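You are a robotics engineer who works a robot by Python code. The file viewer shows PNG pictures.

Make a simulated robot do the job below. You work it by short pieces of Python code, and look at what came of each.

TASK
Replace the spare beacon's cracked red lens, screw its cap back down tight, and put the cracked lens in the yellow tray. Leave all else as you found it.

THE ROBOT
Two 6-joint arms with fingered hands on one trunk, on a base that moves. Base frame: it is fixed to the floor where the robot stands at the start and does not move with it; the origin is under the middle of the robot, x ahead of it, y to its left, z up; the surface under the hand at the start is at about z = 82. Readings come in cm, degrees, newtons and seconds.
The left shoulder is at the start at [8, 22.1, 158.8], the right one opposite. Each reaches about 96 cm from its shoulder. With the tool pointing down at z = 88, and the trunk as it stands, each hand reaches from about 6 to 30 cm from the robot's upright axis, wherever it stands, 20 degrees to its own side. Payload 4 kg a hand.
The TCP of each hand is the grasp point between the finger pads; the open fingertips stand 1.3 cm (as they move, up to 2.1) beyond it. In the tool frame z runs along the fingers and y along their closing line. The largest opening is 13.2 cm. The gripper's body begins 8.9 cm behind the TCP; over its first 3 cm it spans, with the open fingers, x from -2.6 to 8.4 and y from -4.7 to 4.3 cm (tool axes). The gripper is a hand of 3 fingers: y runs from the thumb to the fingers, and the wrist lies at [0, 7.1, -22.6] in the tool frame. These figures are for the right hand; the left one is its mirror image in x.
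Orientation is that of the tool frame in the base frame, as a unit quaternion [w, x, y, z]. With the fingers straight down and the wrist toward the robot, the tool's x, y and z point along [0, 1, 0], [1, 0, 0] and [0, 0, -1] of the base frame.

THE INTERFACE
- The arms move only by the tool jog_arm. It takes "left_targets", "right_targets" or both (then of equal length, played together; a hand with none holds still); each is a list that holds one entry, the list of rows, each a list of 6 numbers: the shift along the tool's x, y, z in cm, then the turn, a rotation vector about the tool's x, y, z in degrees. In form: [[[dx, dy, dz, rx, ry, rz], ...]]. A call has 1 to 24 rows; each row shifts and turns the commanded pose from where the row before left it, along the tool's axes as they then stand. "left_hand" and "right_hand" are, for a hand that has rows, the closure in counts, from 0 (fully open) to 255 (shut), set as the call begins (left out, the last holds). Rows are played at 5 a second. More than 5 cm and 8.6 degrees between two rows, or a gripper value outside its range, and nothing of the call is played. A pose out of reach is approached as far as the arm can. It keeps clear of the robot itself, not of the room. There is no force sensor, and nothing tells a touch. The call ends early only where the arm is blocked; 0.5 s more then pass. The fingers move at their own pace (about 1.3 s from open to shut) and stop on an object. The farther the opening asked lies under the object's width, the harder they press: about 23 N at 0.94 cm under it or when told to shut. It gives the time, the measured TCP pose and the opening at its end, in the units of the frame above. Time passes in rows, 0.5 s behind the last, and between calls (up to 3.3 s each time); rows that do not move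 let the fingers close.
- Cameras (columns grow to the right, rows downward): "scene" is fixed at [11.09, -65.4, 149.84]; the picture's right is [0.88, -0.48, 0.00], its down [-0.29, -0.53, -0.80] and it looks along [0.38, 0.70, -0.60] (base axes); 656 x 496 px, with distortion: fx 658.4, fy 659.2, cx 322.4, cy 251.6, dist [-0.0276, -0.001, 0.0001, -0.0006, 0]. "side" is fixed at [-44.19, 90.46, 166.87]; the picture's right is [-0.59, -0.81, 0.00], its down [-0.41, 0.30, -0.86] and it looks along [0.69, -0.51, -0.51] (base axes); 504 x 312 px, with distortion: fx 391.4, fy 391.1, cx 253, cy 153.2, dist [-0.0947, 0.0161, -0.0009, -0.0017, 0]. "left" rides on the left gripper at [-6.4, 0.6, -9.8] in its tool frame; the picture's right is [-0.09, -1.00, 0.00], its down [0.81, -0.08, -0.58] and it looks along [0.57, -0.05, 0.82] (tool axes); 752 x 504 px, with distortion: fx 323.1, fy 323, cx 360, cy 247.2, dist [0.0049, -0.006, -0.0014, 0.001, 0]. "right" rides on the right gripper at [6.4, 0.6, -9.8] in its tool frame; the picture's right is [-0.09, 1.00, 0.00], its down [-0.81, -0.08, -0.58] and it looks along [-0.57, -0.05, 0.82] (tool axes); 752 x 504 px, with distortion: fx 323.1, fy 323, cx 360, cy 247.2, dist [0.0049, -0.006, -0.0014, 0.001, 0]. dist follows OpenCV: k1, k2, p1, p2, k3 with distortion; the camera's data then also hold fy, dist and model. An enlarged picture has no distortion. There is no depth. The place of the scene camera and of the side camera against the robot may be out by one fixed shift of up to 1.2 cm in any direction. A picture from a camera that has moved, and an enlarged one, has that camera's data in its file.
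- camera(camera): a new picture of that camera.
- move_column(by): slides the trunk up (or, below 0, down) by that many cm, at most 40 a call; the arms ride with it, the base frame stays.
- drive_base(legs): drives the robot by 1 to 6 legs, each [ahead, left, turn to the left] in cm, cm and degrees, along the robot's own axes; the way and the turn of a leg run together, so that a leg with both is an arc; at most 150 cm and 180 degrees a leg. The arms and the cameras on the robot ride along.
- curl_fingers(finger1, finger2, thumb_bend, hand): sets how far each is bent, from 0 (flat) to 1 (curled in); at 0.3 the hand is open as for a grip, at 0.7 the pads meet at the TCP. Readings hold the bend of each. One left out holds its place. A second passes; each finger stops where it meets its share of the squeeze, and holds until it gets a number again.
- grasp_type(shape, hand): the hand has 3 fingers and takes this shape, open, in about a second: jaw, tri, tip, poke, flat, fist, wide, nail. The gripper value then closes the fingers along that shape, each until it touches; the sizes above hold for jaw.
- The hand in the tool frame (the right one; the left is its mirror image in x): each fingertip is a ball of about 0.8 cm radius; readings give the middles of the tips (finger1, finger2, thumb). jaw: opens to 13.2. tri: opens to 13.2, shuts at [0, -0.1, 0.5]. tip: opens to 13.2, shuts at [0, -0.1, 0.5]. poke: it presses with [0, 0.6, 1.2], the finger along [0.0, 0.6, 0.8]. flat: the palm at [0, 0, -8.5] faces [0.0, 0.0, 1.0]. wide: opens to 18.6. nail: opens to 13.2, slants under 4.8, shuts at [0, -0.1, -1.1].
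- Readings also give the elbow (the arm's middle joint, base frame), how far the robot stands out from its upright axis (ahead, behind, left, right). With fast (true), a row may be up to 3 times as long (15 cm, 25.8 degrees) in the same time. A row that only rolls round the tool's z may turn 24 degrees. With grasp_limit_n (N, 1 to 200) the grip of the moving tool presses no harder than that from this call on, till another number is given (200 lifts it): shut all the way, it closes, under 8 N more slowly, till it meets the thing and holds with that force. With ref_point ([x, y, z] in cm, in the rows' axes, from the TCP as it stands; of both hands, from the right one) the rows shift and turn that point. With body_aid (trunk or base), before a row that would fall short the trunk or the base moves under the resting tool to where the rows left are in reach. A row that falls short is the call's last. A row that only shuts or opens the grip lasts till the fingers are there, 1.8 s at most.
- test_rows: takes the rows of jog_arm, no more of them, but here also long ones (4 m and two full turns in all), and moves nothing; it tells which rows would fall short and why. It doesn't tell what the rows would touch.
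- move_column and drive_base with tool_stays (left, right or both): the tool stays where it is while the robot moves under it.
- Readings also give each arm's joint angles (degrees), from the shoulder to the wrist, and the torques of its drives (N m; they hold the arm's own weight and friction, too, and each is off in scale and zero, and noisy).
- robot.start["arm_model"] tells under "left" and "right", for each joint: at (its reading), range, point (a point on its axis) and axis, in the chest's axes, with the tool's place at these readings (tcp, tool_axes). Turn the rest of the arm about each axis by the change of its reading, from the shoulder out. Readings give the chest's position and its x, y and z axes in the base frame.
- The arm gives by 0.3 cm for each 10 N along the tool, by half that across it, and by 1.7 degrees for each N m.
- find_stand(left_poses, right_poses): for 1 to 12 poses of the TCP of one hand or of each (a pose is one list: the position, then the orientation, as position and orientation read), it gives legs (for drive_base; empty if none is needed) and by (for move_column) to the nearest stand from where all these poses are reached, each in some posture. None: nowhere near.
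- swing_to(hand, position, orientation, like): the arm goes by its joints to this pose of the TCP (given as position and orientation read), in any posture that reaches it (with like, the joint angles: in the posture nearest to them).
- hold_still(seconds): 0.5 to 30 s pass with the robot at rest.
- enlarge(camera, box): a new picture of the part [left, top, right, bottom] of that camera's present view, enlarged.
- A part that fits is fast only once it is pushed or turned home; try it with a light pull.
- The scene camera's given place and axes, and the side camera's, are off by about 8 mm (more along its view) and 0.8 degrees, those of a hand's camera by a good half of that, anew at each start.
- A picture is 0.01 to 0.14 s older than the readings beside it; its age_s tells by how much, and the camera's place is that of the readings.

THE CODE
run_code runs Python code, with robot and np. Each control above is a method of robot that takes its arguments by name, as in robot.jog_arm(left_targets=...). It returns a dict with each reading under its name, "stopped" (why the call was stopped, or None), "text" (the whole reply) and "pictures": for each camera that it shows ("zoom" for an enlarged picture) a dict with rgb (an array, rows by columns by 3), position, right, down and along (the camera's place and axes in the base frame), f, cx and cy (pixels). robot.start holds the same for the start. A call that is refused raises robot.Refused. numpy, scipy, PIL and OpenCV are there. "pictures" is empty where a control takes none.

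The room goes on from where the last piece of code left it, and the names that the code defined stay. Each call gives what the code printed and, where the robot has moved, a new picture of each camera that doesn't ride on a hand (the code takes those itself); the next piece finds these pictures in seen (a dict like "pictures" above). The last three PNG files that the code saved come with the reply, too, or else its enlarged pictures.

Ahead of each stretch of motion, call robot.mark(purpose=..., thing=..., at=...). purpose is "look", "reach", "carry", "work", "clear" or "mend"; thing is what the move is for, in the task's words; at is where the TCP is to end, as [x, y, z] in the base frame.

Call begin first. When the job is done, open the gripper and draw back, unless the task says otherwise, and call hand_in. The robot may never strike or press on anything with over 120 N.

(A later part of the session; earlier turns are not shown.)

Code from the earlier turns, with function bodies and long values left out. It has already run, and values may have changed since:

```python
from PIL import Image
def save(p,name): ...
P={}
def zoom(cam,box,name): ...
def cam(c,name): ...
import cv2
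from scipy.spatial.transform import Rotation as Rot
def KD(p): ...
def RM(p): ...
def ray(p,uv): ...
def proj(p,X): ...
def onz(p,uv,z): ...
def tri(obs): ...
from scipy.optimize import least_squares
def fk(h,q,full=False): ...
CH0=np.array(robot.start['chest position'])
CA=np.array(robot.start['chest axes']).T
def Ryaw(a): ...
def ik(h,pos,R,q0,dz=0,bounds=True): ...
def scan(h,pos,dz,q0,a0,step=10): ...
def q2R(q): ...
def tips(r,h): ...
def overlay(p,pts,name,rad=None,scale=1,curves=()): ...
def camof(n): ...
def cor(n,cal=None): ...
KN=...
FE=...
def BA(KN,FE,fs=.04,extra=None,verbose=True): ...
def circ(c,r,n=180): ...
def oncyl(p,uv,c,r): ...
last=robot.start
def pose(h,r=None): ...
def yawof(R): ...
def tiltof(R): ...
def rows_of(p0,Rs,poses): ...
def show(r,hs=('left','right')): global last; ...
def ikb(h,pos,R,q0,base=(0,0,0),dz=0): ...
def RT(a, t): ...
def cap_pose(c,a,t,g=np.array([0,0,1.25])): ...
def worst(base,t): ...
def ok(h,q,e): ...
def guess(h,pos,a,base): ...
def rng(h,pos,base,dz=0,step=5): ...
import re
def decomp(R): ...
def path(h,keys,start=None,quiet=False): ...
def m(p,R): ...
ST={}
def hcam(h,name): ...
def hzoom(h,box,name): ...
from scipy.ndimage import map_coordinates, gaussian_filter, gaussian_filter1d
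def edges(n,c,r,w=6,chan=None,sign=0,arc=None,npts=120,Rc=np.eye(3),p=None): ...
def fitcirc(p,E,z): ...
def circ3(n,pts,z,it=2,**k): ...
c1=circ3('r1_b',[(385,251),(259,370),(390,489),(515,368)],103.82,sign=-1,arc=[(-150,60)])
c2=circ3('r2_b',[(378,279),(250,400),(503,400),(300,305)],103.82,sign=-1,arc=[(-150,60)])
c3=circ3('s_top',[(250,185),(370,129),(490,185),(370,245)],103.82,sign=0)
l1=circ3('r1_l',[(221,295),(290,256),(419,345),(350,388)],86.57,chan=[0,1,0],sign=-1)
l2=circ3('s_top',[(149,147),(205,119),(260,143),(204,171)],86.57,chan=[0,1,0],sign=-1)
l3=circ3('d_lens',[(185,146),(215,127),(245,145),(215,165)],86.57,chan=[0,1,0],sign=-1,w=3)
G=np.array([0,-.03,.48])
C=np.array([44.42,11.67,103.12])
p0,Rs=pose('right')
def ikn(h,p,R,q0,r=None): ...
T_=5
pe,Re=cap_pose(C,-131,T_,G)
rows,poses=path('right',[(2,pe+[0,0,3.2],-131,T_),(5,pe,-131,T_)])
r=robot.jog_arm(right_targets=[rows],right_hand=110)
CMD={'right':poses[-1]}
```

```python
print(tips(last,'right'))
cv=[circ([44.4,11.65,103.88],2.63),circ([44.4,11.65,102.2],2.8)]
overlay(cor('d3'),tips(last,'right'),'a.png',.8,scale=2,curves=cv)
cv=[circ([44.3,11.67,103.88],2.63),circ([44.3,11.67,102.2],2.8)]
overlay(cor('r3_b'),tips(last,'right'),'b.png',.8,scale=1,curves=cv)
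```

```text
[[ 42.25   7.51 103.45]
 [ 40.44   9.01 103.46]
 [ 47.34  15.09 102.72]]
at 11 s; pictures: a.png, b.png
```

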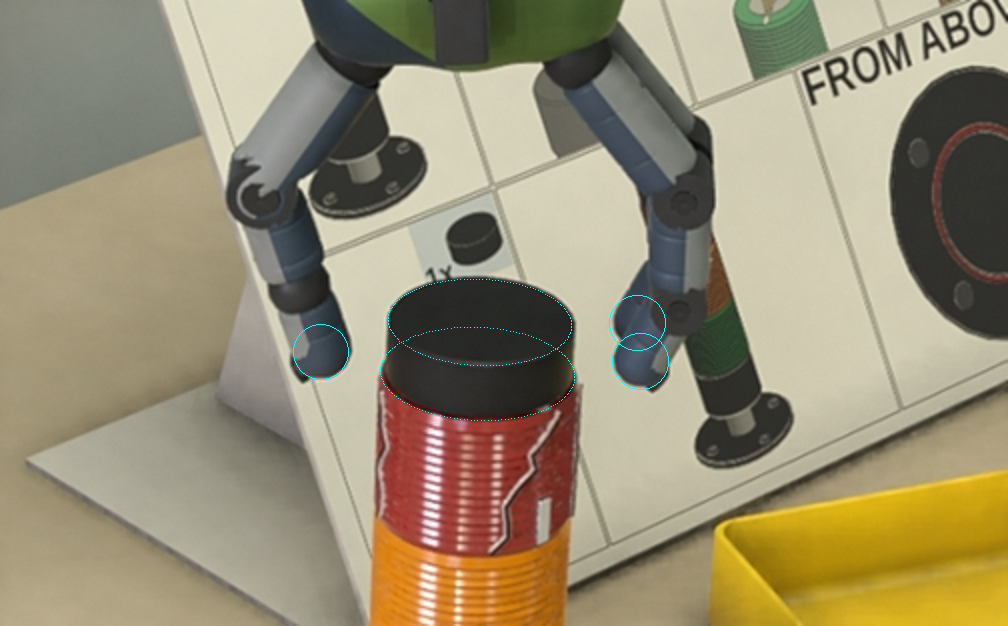

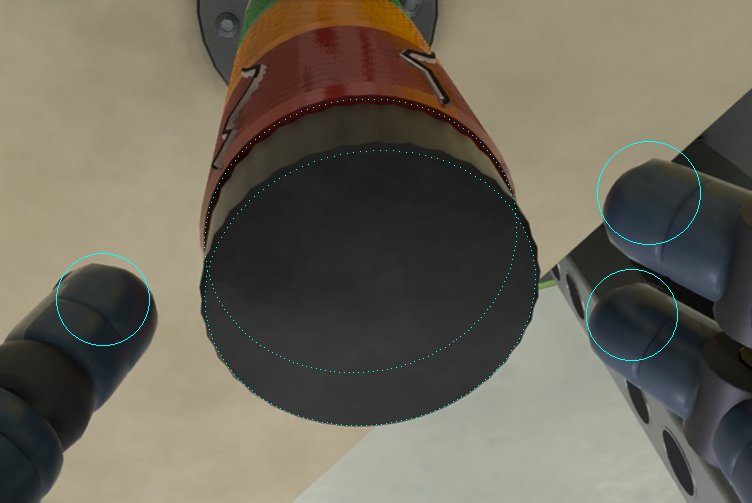

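```python
def go(h,poses,hand=None,**k):
    rows=rows_of(*CMD[h],poses); a={h+'_targets':[rows]}
    if hand is not None: a[h+'_hand']=hand
    r=robot.jog_arm(**a,**k); CMD[h]=poses[-1]; show(r,[h])
    p,R=pose(h); print('   err(tool)',R.T@(p-poses[-1][0]),'rot',Rot.from_matrix(poses[-1][1].T@R).as_rotvec(degrees=True))
    return r
C=C+np.array([.08,-.07,-.05])
robot.mark(purpose='reach',thing='cap',at=[float(v) for v in cap_pose(C,-131,T_,G)[0]])
r=go('right',[cap_pose(C,-131,T_,G)]*2,255)
print(tips(last,'right'))
hzoom('right',[200,100,540,340],'r4_b')
zoom('scene',[222,110,322,186],'s4'); ST['s4']=last
zoom('scene',[200,130,350,300],'s4f')
zoom('side',[244,110,328,162],'d4'); ST['d4']=last
```

```text
t 11.5 stopped None base [-2.91, 2.87, -26.4] chest [-2.63, 3.11, 158.8]
right [ 44.5   11.62 103.45] yaw -131.14 tilt [-3.21 -3.32] gap 5.44 tips [[1.13, 3.44, 0.49], [-1.23, 3.55, 0.54], [0.09, -3.54, 0.47]] 
   q [-57.5, 25.8, 0.0, 70.7, 11.4, -62.8, 160.1] tau [0.33, 16.05, -2.06, 12.43, 0.26, 0.35, 0.23]
   err(tool) [-0.01 -0.01  0.1 ] rot [ 0.38 -0.24  0.14]
[[ 43.07   8.27 103.23]
 [ 41.22   9.73 103.2 ]
 [ 46.86  14.19 102.7 ]]
at 12 s; pictures: scene, side, s4.png, s4f.png, d4.png
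```

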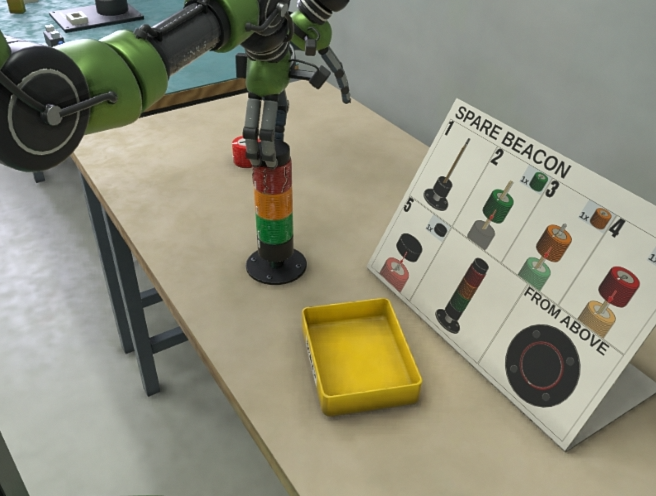

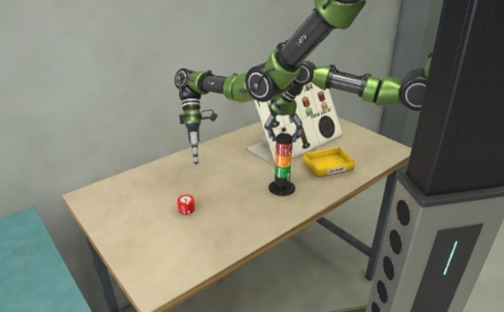

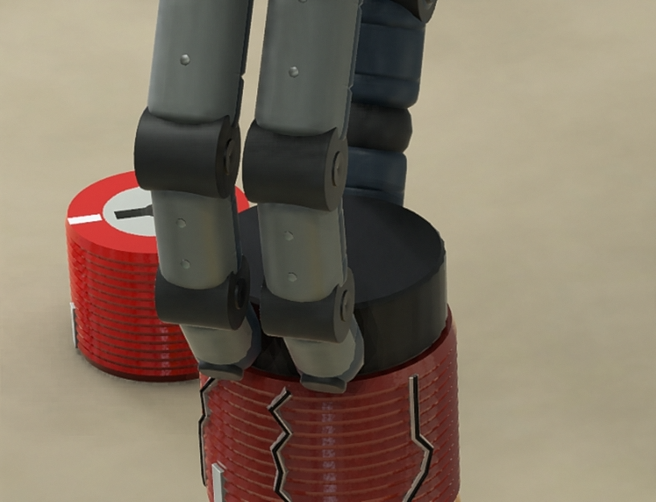

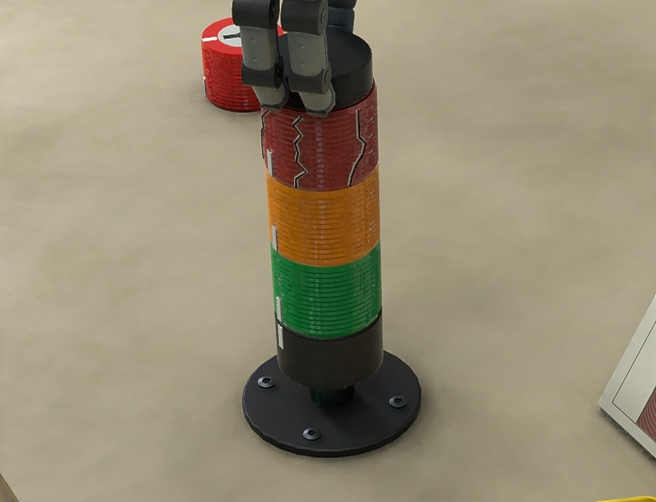

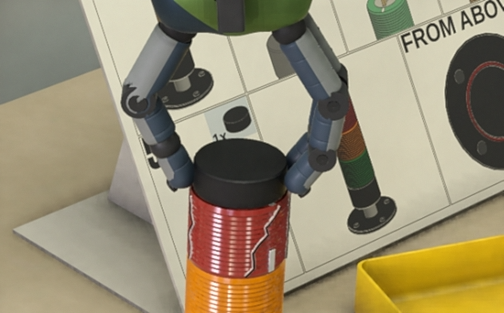

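```python
G=np.array([-.02,.06,.48]); C=CMD['right'][0]+CMD['right'][1]@G; print(C)
robot.mark(purpose='work',thing='cap',at=[float(v) for v in cap_pose(C,-115,T_,G)[0]])
r=go('right',[cap_pose(C,a,T_,G) for a in (-127,-121,-115)])
hzoom('right',[200,100,540,340],'r5_b')
zoom('scene',[200,130,350,300],'s5f')
def pair(a,b,name):
    Image.fromarray(np.hstack([P[a]['rgb'],P[b]['rgb']]).astype(np.uint8)).save(name)
pair('r4_b','r5_b','a.png'); pair('s4f','s5f','b.png')
```

```text
[ 44.43  11.55 103.08]
t 12.9 stopped None base [-2.91, 2.87, -26.4] chest [-2.54, 3.14, 158.72]
right [ 44.41  11.66 103.51] yaw -114.87 tilt [-2.2  -4.67] gap 4.53 tips [[1.23, 2.99, 0.52], [-1.18, 2.95, 0.57], [0.03, -3.24, 0.33]] 
   q [-56.3, 27.2, 0.0, 68.4, 21.0, -67.3, 141.4] tau [2.21, 16.91, -1.72, 13.58, 0.44, 0.21, 0.2]
   err(tool) [-0.08  0.    0.04] rot [-0.18 -0.02 -0.13]
at 13 s; pictures: scene, side, s5f.png, a.png, b.png
```

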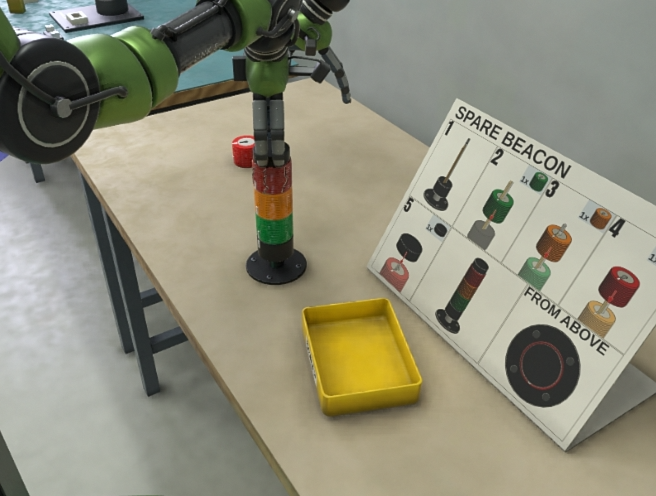

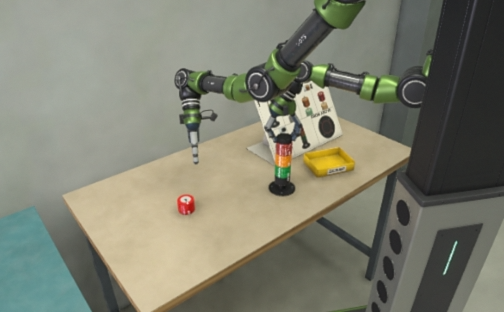

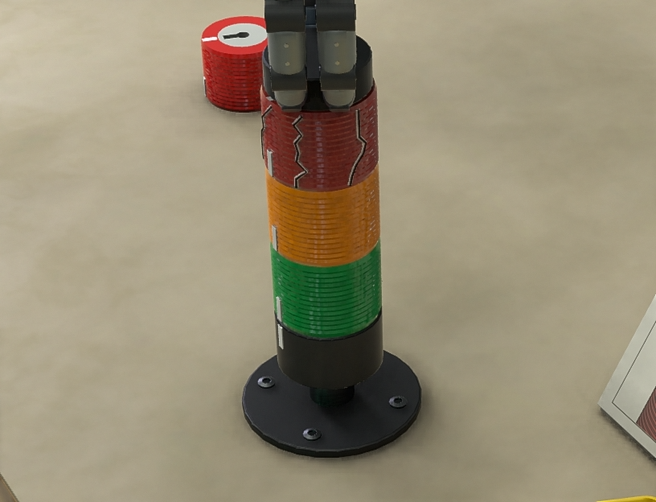

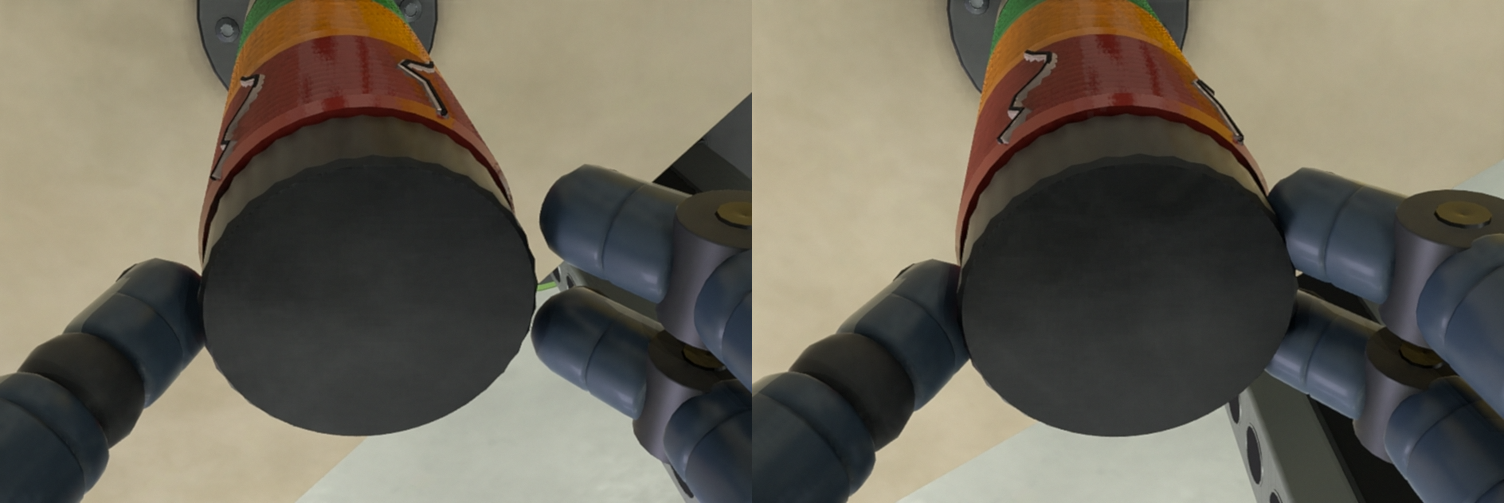

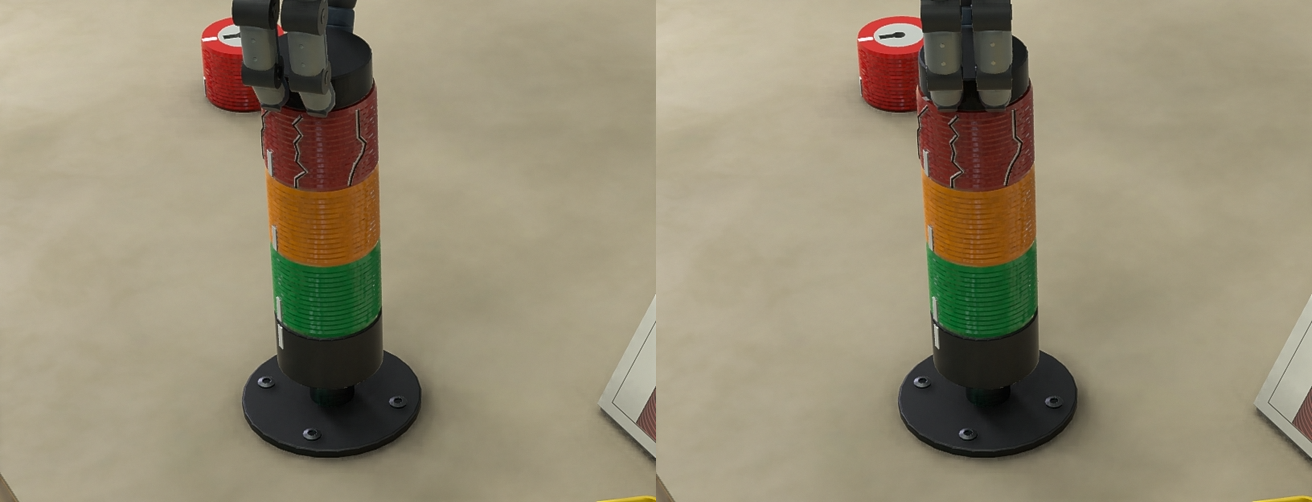

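```python
import matplotlib
matplotlib.use('Agg')
import matplotlib.pyplot as plt
def toolcam(n,h):
    """corrected camera in the tool frame, from the nominal mount (free of pose noise)"""
    p=dict(P[n]); pos,R=pose(h,ST[n]); 
    p['position']=R.T@(np.array(p['position'])-pos)
    for k in ('right','down','along'): p[k]=R.T@np.array(p[k])
    return p
for n in ['r1_b','r3_b','r4_b','r5_b']:
    t=toolcam(n,'right'); print(t['position'].round(3),t['along'].round(4))
def flutes(n):
    p=cor(n); pos,R=pose('right',ST[n]); cc=pos+R@G; cc[2]+=.78
    E=edges(n,cc,2.63,w=12,sign=0,npts=720); c,r,_=fitcirc(p,E,cc[2])
    E=edges(n,c,r,w=5,sign=1,npts=720)
    Q=np.array([onz(p,e,c[2]) for e in E])-c
    a=(np.degrees(np.arctan2(Q[:,1],Q[:,0]))-yawof(R)-90+180)%360-180; rr=np.hypot(Q[:,0],Q[:,1])
    return a,rr,R.T@(c-pos),r
plt.figure(figsize=(14,5))
for i,n in enumerate(['r3_b','r4_b','r5_b']):
    a,rr,c,r=flutes(n); print(n,c,r); plt.plot(a,rr-r+.1*i,'.',ms=3)
plt.grid(); plt.savefig('a.png'); plt.close()
```

```text
Traceback (most recent call last):
  File "code28", line 2, in <module>
    import matplotlib
ModuleNotFoundError: No module named 'matplotlib'
at 13 s; pictures: none, as the robot has not moved
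```

```python
def toolcam(n,h):
    p=dict(P[n]); pos,R=pose(h,ST[n]); 
    p['position']=R.T@(np.array(p['position'])-pos)
    for k in ('right','down','along'): p[k]=R.T@np.array(p[k])
    return p
for n in ['r1_b','r3_b','r4_b','r5_b']:
    t=toolcam(n,'right'); print(t['position'].round(3),t['along'].round(4))
def unwrap(n,z=.78):
    p=cor(n); pos,R=pose('right',ST[n]); cc=pos+R@G; cc[2]+=z
    E=edges(n,cc,2.63,w=12,sign=0,npts=720); c,r,_=fitcirc(p,E,cc[2])
    a=np.radians(np.linspace(-90,90,1080)+yawof(R)+90); rr=np.linspace(r+.35,r-.2,110)
    Q=c+np.stack([np.outer(rr,np.cos(a)),np.outer(rr,np.sin(a)),np.zeros((110,1080))],-1)
    u=proj(p,Q.reshape(-1,3)).reshape(110,1080,2).astype(np.float32)
    print(n,R.T@(c-pos),round(r,3))
    return np.clip(cv2.remap(P[n]['rgb'].astype(np.uint8),u[...,0],u[...,1],cv2.INTER_CUBIC).astype(float)*2.5-60,0,255).astype(np.uint8)
Image.fromarray(np.vstack([unwrap(n) for n in ['r3_b','r4_b','r5_b']])).save('a.png')
```

```text
[ 6.26  0.54 -9.81] [-0.57 -0.05  0.82]
[ 6.19  0.52 -9.85] [-0.57 -0.05  0.82]
[ 6.2   0.69 -9.9 ] [-0.57 -0.05  0.82]
[ 6.44  0.5  -9.66] [-0.57 -0.05  0.82]
r3_b [ 0.04  0.04 -0.3 ] 2.694
r4_b [-0.18  0.17 -0.29] 2.737
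r5_b [ 0.12  0.1  -0.3 ] 2.626
at 13 s; pictures: a.png
```

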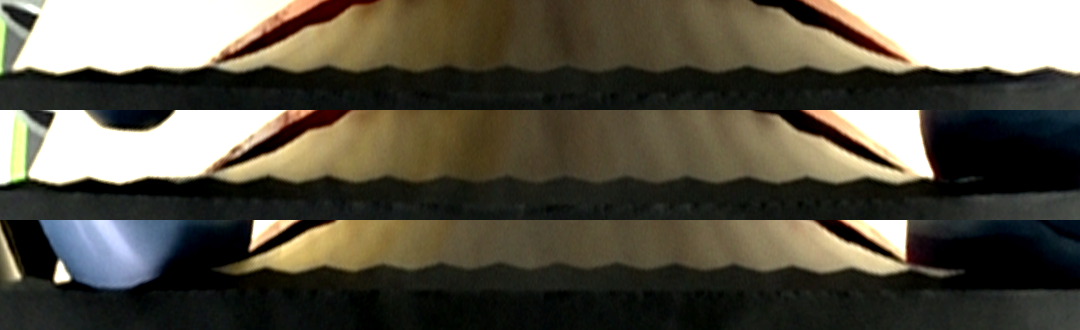

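```python
def turn(a0,a1,z0,z1,step=8.4):
    n=int(np.ceil(abs(a1-a0)/step)); return [cap_pose(C+[0,0,z0+(z1-z0)*i/n],a0+(a1-a0)*i/n,T_,G) for i in range(1,n+1)]
G=np.array([0,0,.48]); C=CMD['right'][0]+CMD['right'][1]@G; print(C)
poses=turn(-115,-20,0,.05)
robot.mark(purpose='work',thing='cap',at=[float(v) for v in poses[-1][0]])
r=go('right',poses)
hzoom('right',[200,100,540,340],'r6_b')
zoom('scene',[222,110,322,186],'s6'); ST['s6']=last
zoom('scene',[200,130,350,300],'s6f')
Image.fromarray(np.vstack([unwrap(n) for n in ['r5_b','r6_b']])).save('a.png')
pair('s_top','s6','b.png'); pair('r5_b','r6_b','c.png')
```

```text
[ 44.47  11.59 103.07]
t 15.7 stopped None base [-2.91, 2.87, -26.4] chest [-2.42, 3.07, 158.74]
right [ 44.6   11.57 103.52] yaw -20.05 tilt [ 4.67 -1.48] gap 4.55 tips [[1.23, 2.99, 0.52], [-1.18, 2.95, 0.57], [0.03, -3.24, 0.33]] 
   q [-55.3, 43.3, 0.0, 40.8, 26.9, -106.6, 51.4] tau [-1.98, 20.35, -1.43, 12.67, 2.45, -0.25, -0.2]
   err(tool) [0.02 0.16 0.1 ] rot [0.1  0.2  0.05]
r5_b [ 0.12  0.1  -0.29] 2.629
r6_b [-0.12  0.02 -0.3 ] 2.736
at 16 s; pictures: scene, side, a.png, b.png, c.png
```

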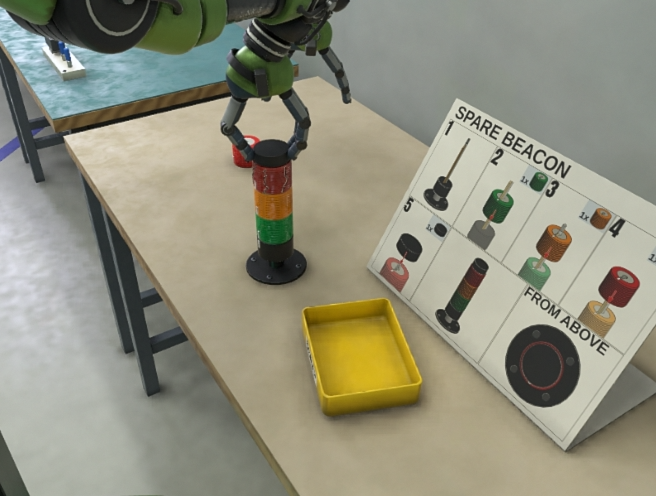

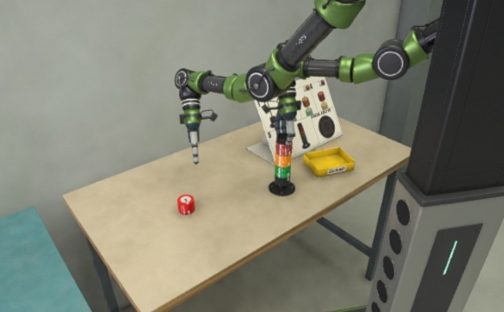

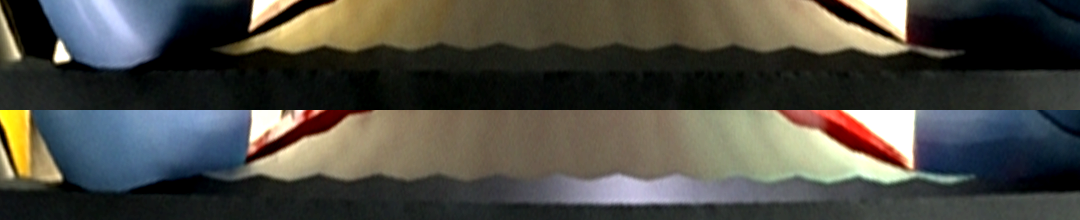

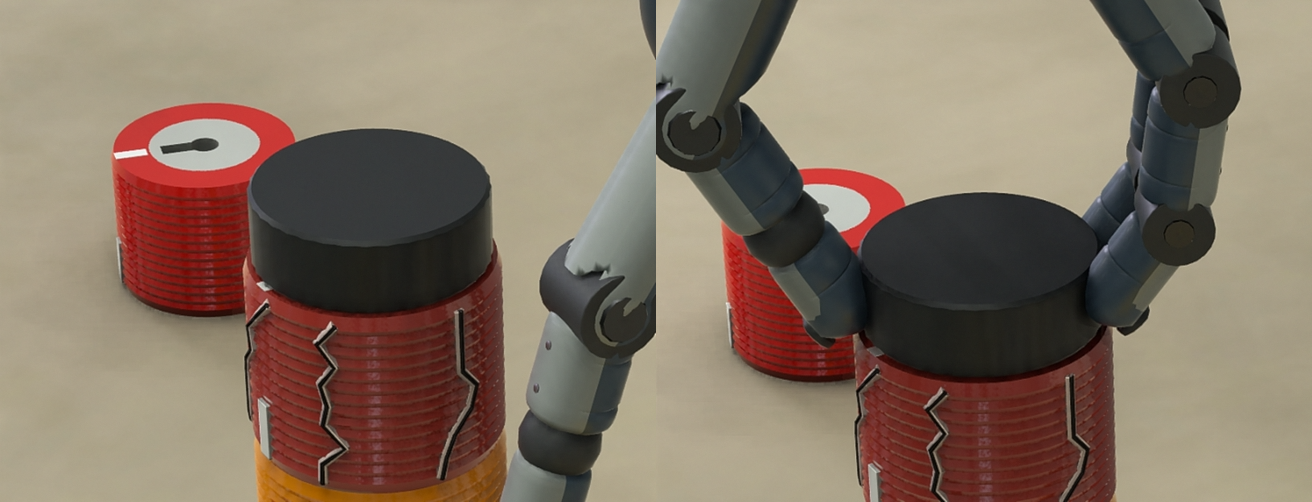

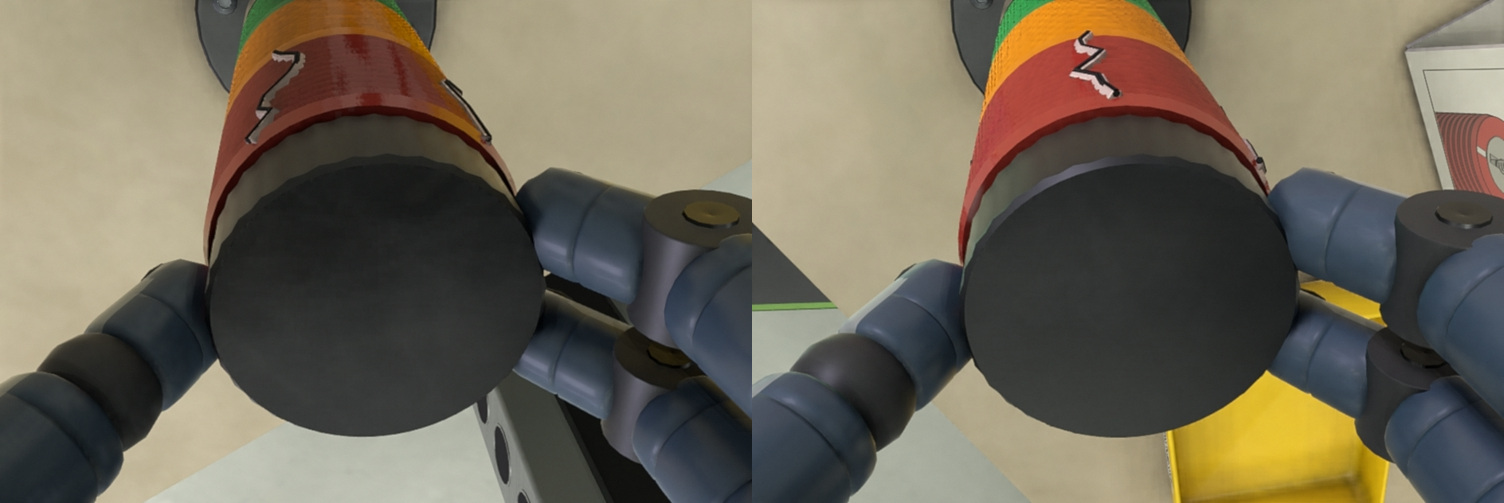

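```python
C=C+np.array([.035,-.05,0])
poses=turn(-20,152,.05,.14)
poses[-2]=(poses[-2][0]+[0,0,.08],poses[-2][1]); poses[-1]=(poses[-1][0]+[0,0,.2],poses[-1][1])
print(len(poses),robot.test_rows(right_targets=[rows_of(*CMD['right'],poses)])['text'])
robot.mark(purpose='work',thing='cap',at=[float(v) for v in poses[-1][0]])
r=go('right',poses)
hzoom('right',[200,100,540,340],'r7_b')
zoom('scene',[222,110,322,186],'s7'); ST['s7']=last
pair('s6','s7','b.png'); pair('r6_b','r7_b','c.png')
```

```text
21 every row is in reach
right fingertips at the last pose, as now bent (base frame): [[41.3, 11.8, 103.6], [42.5, 13.9, 103.6], [47.3, 10.0, 103.3]]
t 20.4 stopped None base [-2.91, 2.88, -26.3] chest [-2.43, 3.29, 158.73]
right [ 44.62  11.61 103.61] yaw 152.31 tilt [-4.27  1.97] gap 4.49 tips [[1.25, 2.89, 0.44], [-1.23, 2.73, 0.49], [0.07, -3.18, 0.4]] 
   q [-63.6, 30.6, 0.0, 63.2, -32.3, -78.9, -113.1] tau [1.76, 16.36, -1.6, 13.61, -0.93, -0.49, -0.41]
   err(tool) [-0.12 -0.05  0.28] rot [ 0.3   0.27 -0.31]
at 20 s; pictures: scene, side, s7.png, b.png, c.png
```

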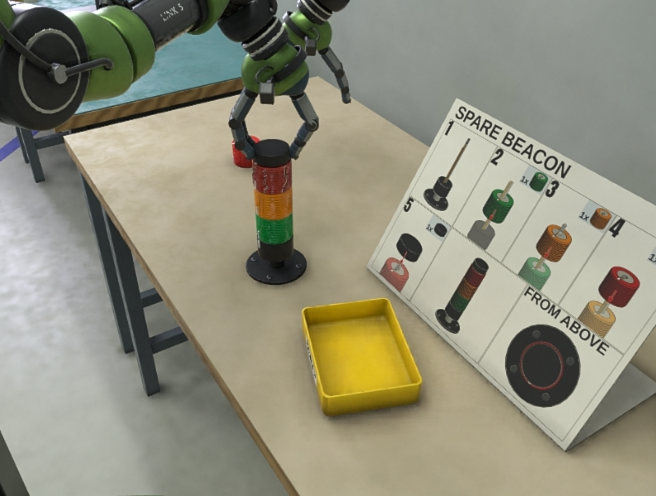

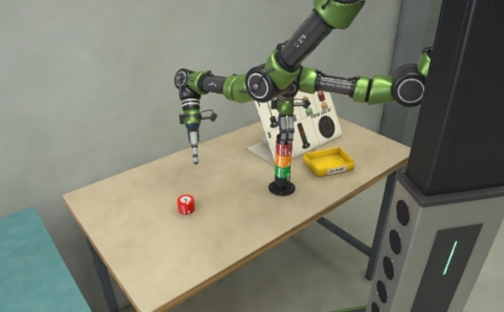

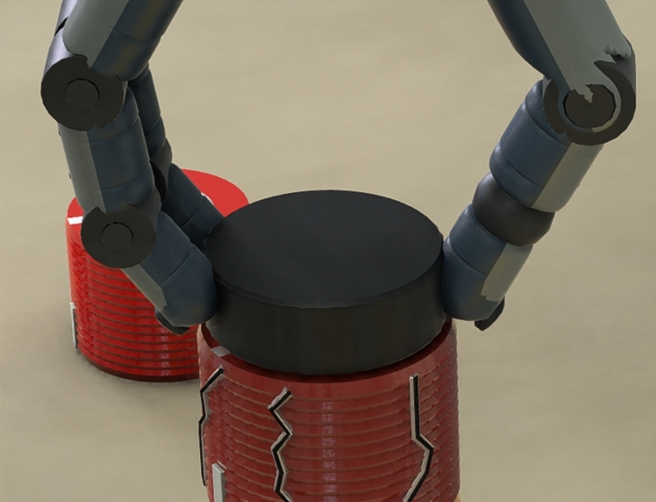

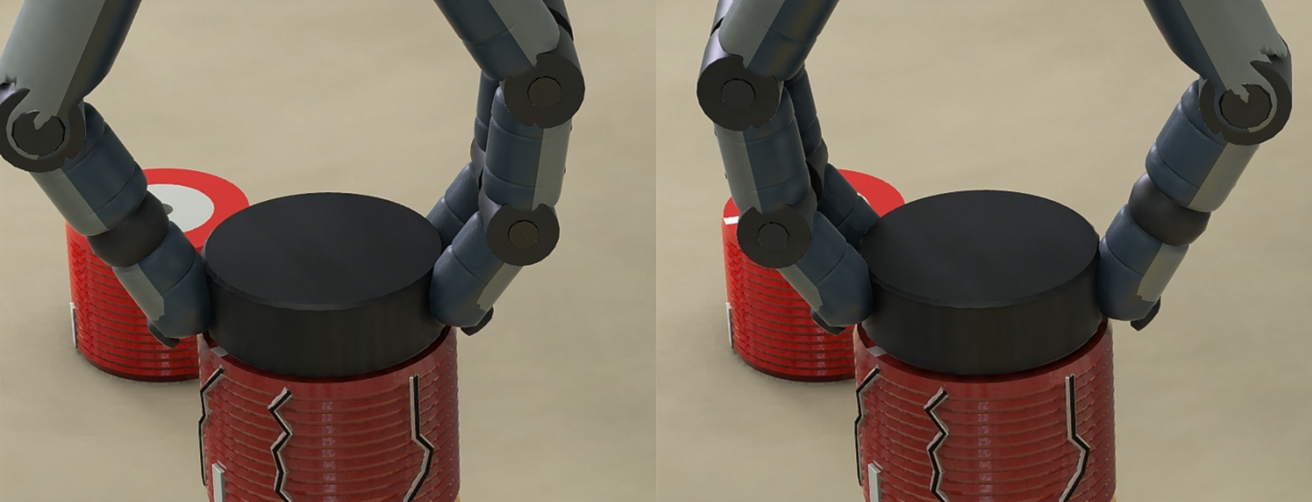

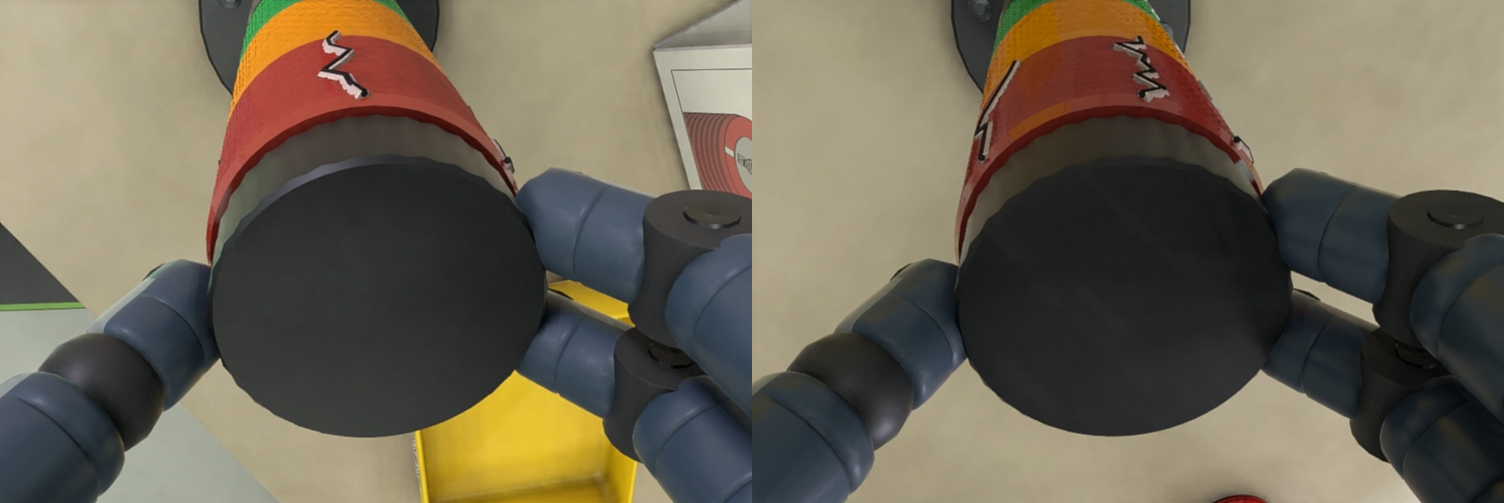

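```python
poses=turn(152,203,.3,.33)
print(len(poses),robot.test_rows(right_targets=[rows_of(*CMD['right'],poses)])['text'])
robot.mark(purpose='work',thing='cap',at=[float(v) for v in poses[-1][0]])
r=go('right',poses)
hzoom('right',[200,100,540,340],'r8_b')
zoom('scene',[222,110,322,186],'s8'); ST['s8']=last
pair('s7','s8','b.png'); pair('r7_b','r8_b','c.png')
def topedge(n,u0=310,u1=350,v0=170,v1=215):
    g=P[n]['rgb'].astype(float).mean(2)[v0:v1,u0:u1].mean(1); d=-np.gradient(gaussian_filter1d(g,1)); k=np.argmax(d); w=d[k-3:k+4]; return v0+k+(w@np.arange(-3,4))/w.sum()
for n in ['s6','s7','s8']: print(n,topedge(n),P[n]['cy'])
print('s_top',topedge('s_top',356,396,110,150)-P['s_top']['cy']+P['s6']['cy'])
```

```text
7 every row is in reach
right fingertips at the last pose, as now bent (base frame): [[42.3, 9.3, 103.5], [41.5, 11.5, 103.5], [47.4, 12.8, 103.1]]
t 22.4 stopped None base [-2.91, 2.87, -26.4] chest [-2.41, 3.16, 158.68]
right [ 44.59  11.46 103.52] yaw -156.65 tilt [-4.53 -2.09] gap 4.45 tips [[1.25, 2.89, 0.44], [-1.23, 2.73, 0.49], [0.07, -3.18, 0.4]] 
   q [-60.0, 25.7, 0.0, 71.1, -6.8, -62.2, -168.4] tau [1.4, 15.95, -1.16, 13.98, -0.5, 0.0, 0.03]
   err(tool) [ 0.11 -0.04  0.36] rot [ 0.01  0.16 -0.34]
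s6 192.2344553880066 929.6
s7 189.8098395726515 929.6
s8 189.12029366267632 929.6
s_top 194.41632082475212
at 22 s; pictures: scene, side, s8.png, b.png, c.png
```

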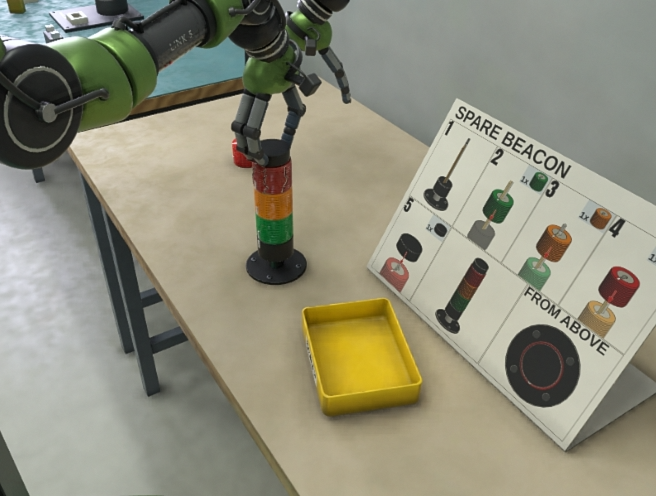

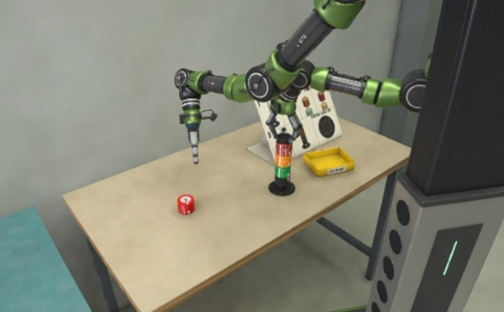

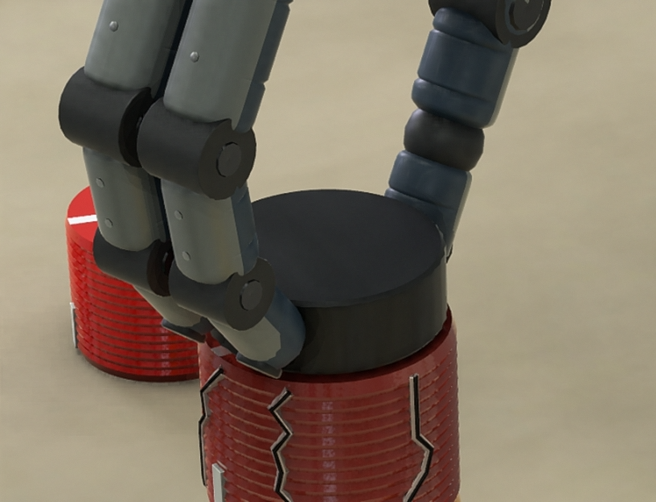

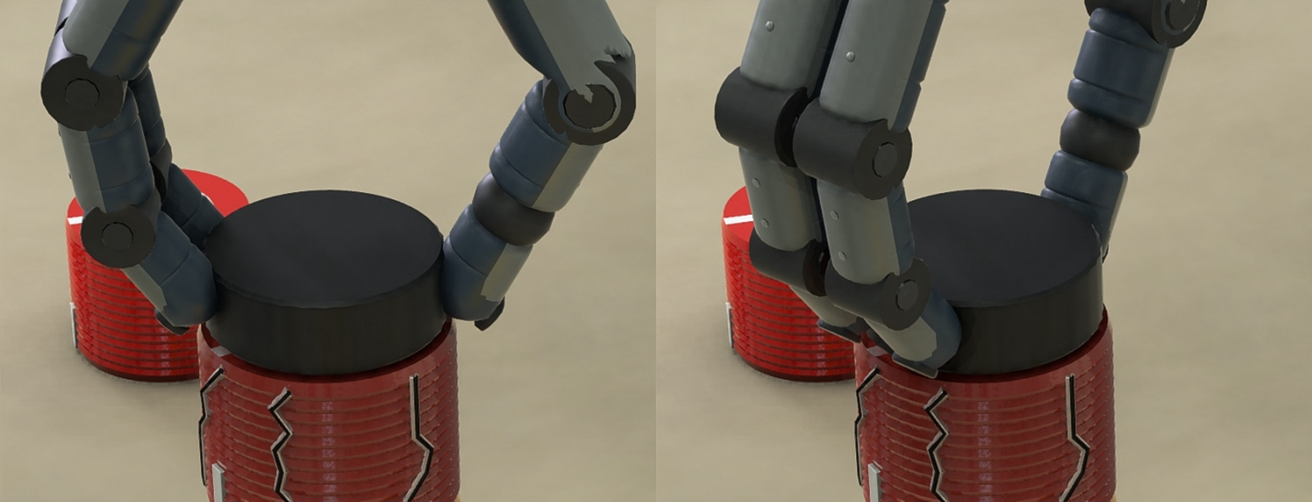

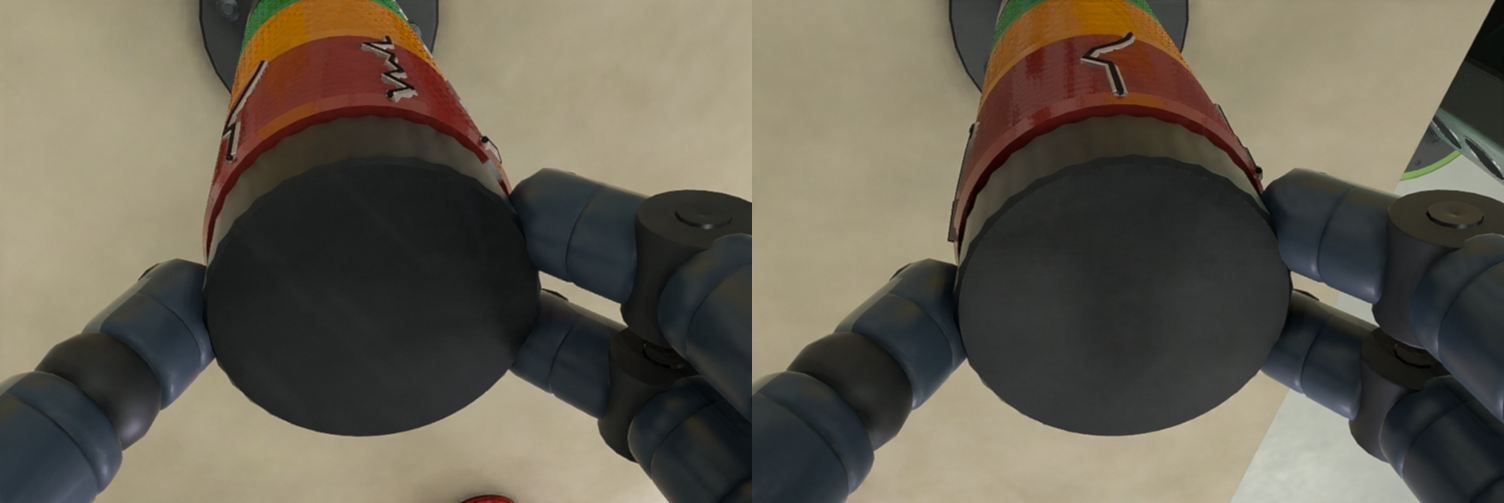

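```python
C=np.array([44.58,11.54,103.19])
poses=[cap_pose(C,203,T_,G)]*2+[cap_pose(C,a,T_,G) for a in (195,180)]+turn(180,-124,0,0,step=18)+[cap_pose(C,-131,T_,G)]
print(len(poses),robot.test_rows(right_targets=[rows_of(*CMD['right'],poses)])['text'])
robot.mark(purpose='reach',thing='cap',at=[float(v) for v in poses[-1][0]])
r=go('right',poses,110,fast=True)
hzoom('right',[200,100,540,340],'r9_b')
zoom('scene',[222,110,322,186],'s9'); ST['s9']=last; print(topedge('s9',335,350))
pair('r4_b','r9_b','c.png')
```

```text
22 every row is in reach
right fingertips at the last pose, as now bent (base frame): [[43.6, 8.5, 103.3], [41.8, 10.2, 103.3], [46.7, 13.9, 102.9]]
t 27.2 stopped None base [-2.91, 2.87, -26.4] chest [-2.61, 3.07, 158.8]
right [ 44.56  11.62 103.52] yaw -130.78 tilt [-3.42 -3.62] gap 7.51 tips [[1.25, 4.54, 0.53], [-1.2, 4.45, 0.52], [0.08, -4.68, 0.34]] 
   q [-57.3, 26.3, 0.0, 70.0, 11.8, -63.1, 159.5] tau [0.68, 15.12, -1.66, 11.43, 0.24, 0.37, 0.35]
   err(tool) [-0.07 -0.02  0.15] rot [ 0.02 -0.21 -0.22]
190.28701849692834
at 27 s; pictures: scene, side, r9_b.png, s9.png, c.png
```

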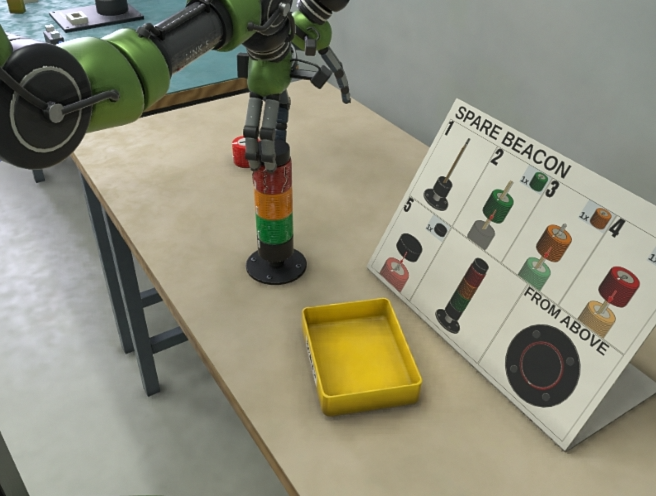

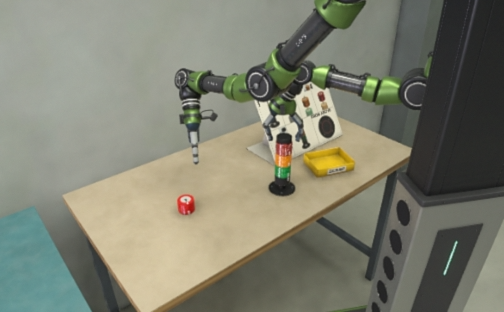

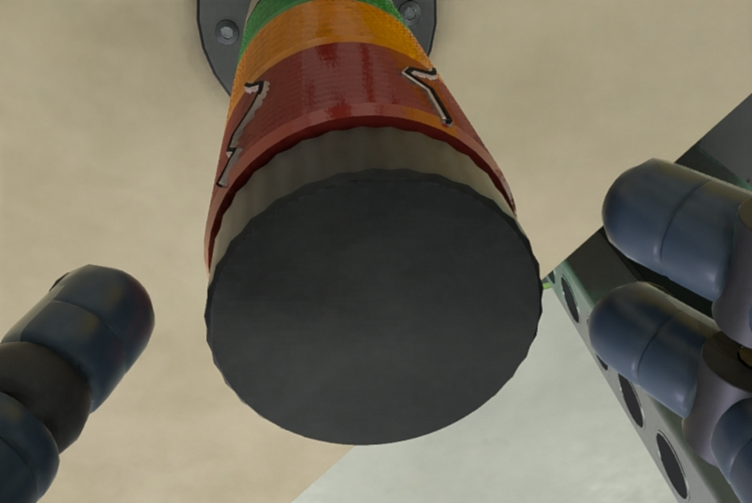

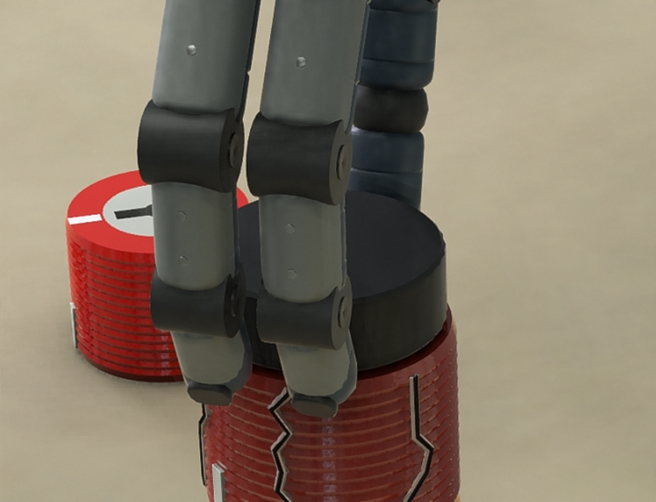

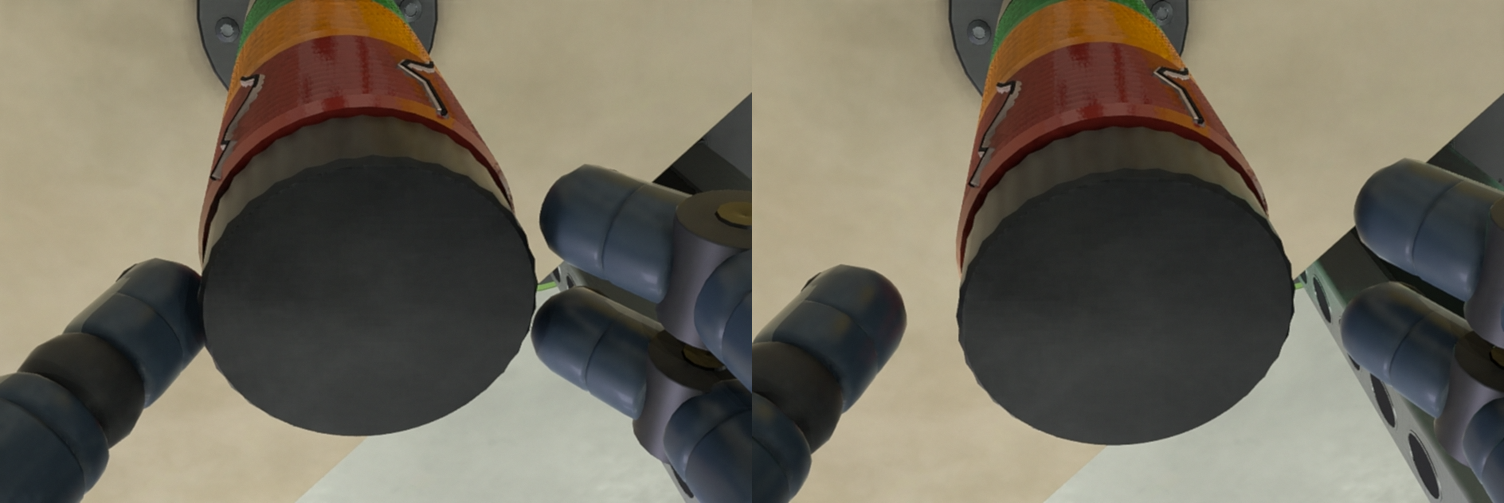

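```python
C=np.array([44.54,11.58,103.25])
poses=[cap_pose(C,-131,T_,G)]*4+turn(-131,-86,0,.2)
robot.mark(purpose='work',thing='cap',at=[float(v) for v in poses[-1][0]])
r=go('right',poses,255)
hzoom('right',[200,100,540,340],'r10_b')
zoom('scene',[222,110,322,186],'s10'); ST['s10']=last
pair('s9','s10','b.png'); pair('r9_b','r10_b','c.png')
```

```text
t 30.7 stopped None base [-2.91, 2.87, -26.4] chest [-2.43, 3.16, 158.67]
right [ 44.44  11.58 103.67] yaw -86.0 tilt [ 0.75 -5.02] gap 4.58 tips [[1.24, 3.05, 0.46], [-1.24, 2.99, 0.43], [-0.03, -3.12, 0.31]] 
   q [-54.7, 30.5, 0.0, 63.5, 31.9, -79.3, 112.2] tau [0.35, 16.68, -2.12, 13.21, 1.34, -0.32, 0.67]
   err(tool) [-0.1   0.01  0.26] rot [-0.06  0.4   0.  ]
at 31 s; pictures: scene, side, s10.png, b.png, c.png
```

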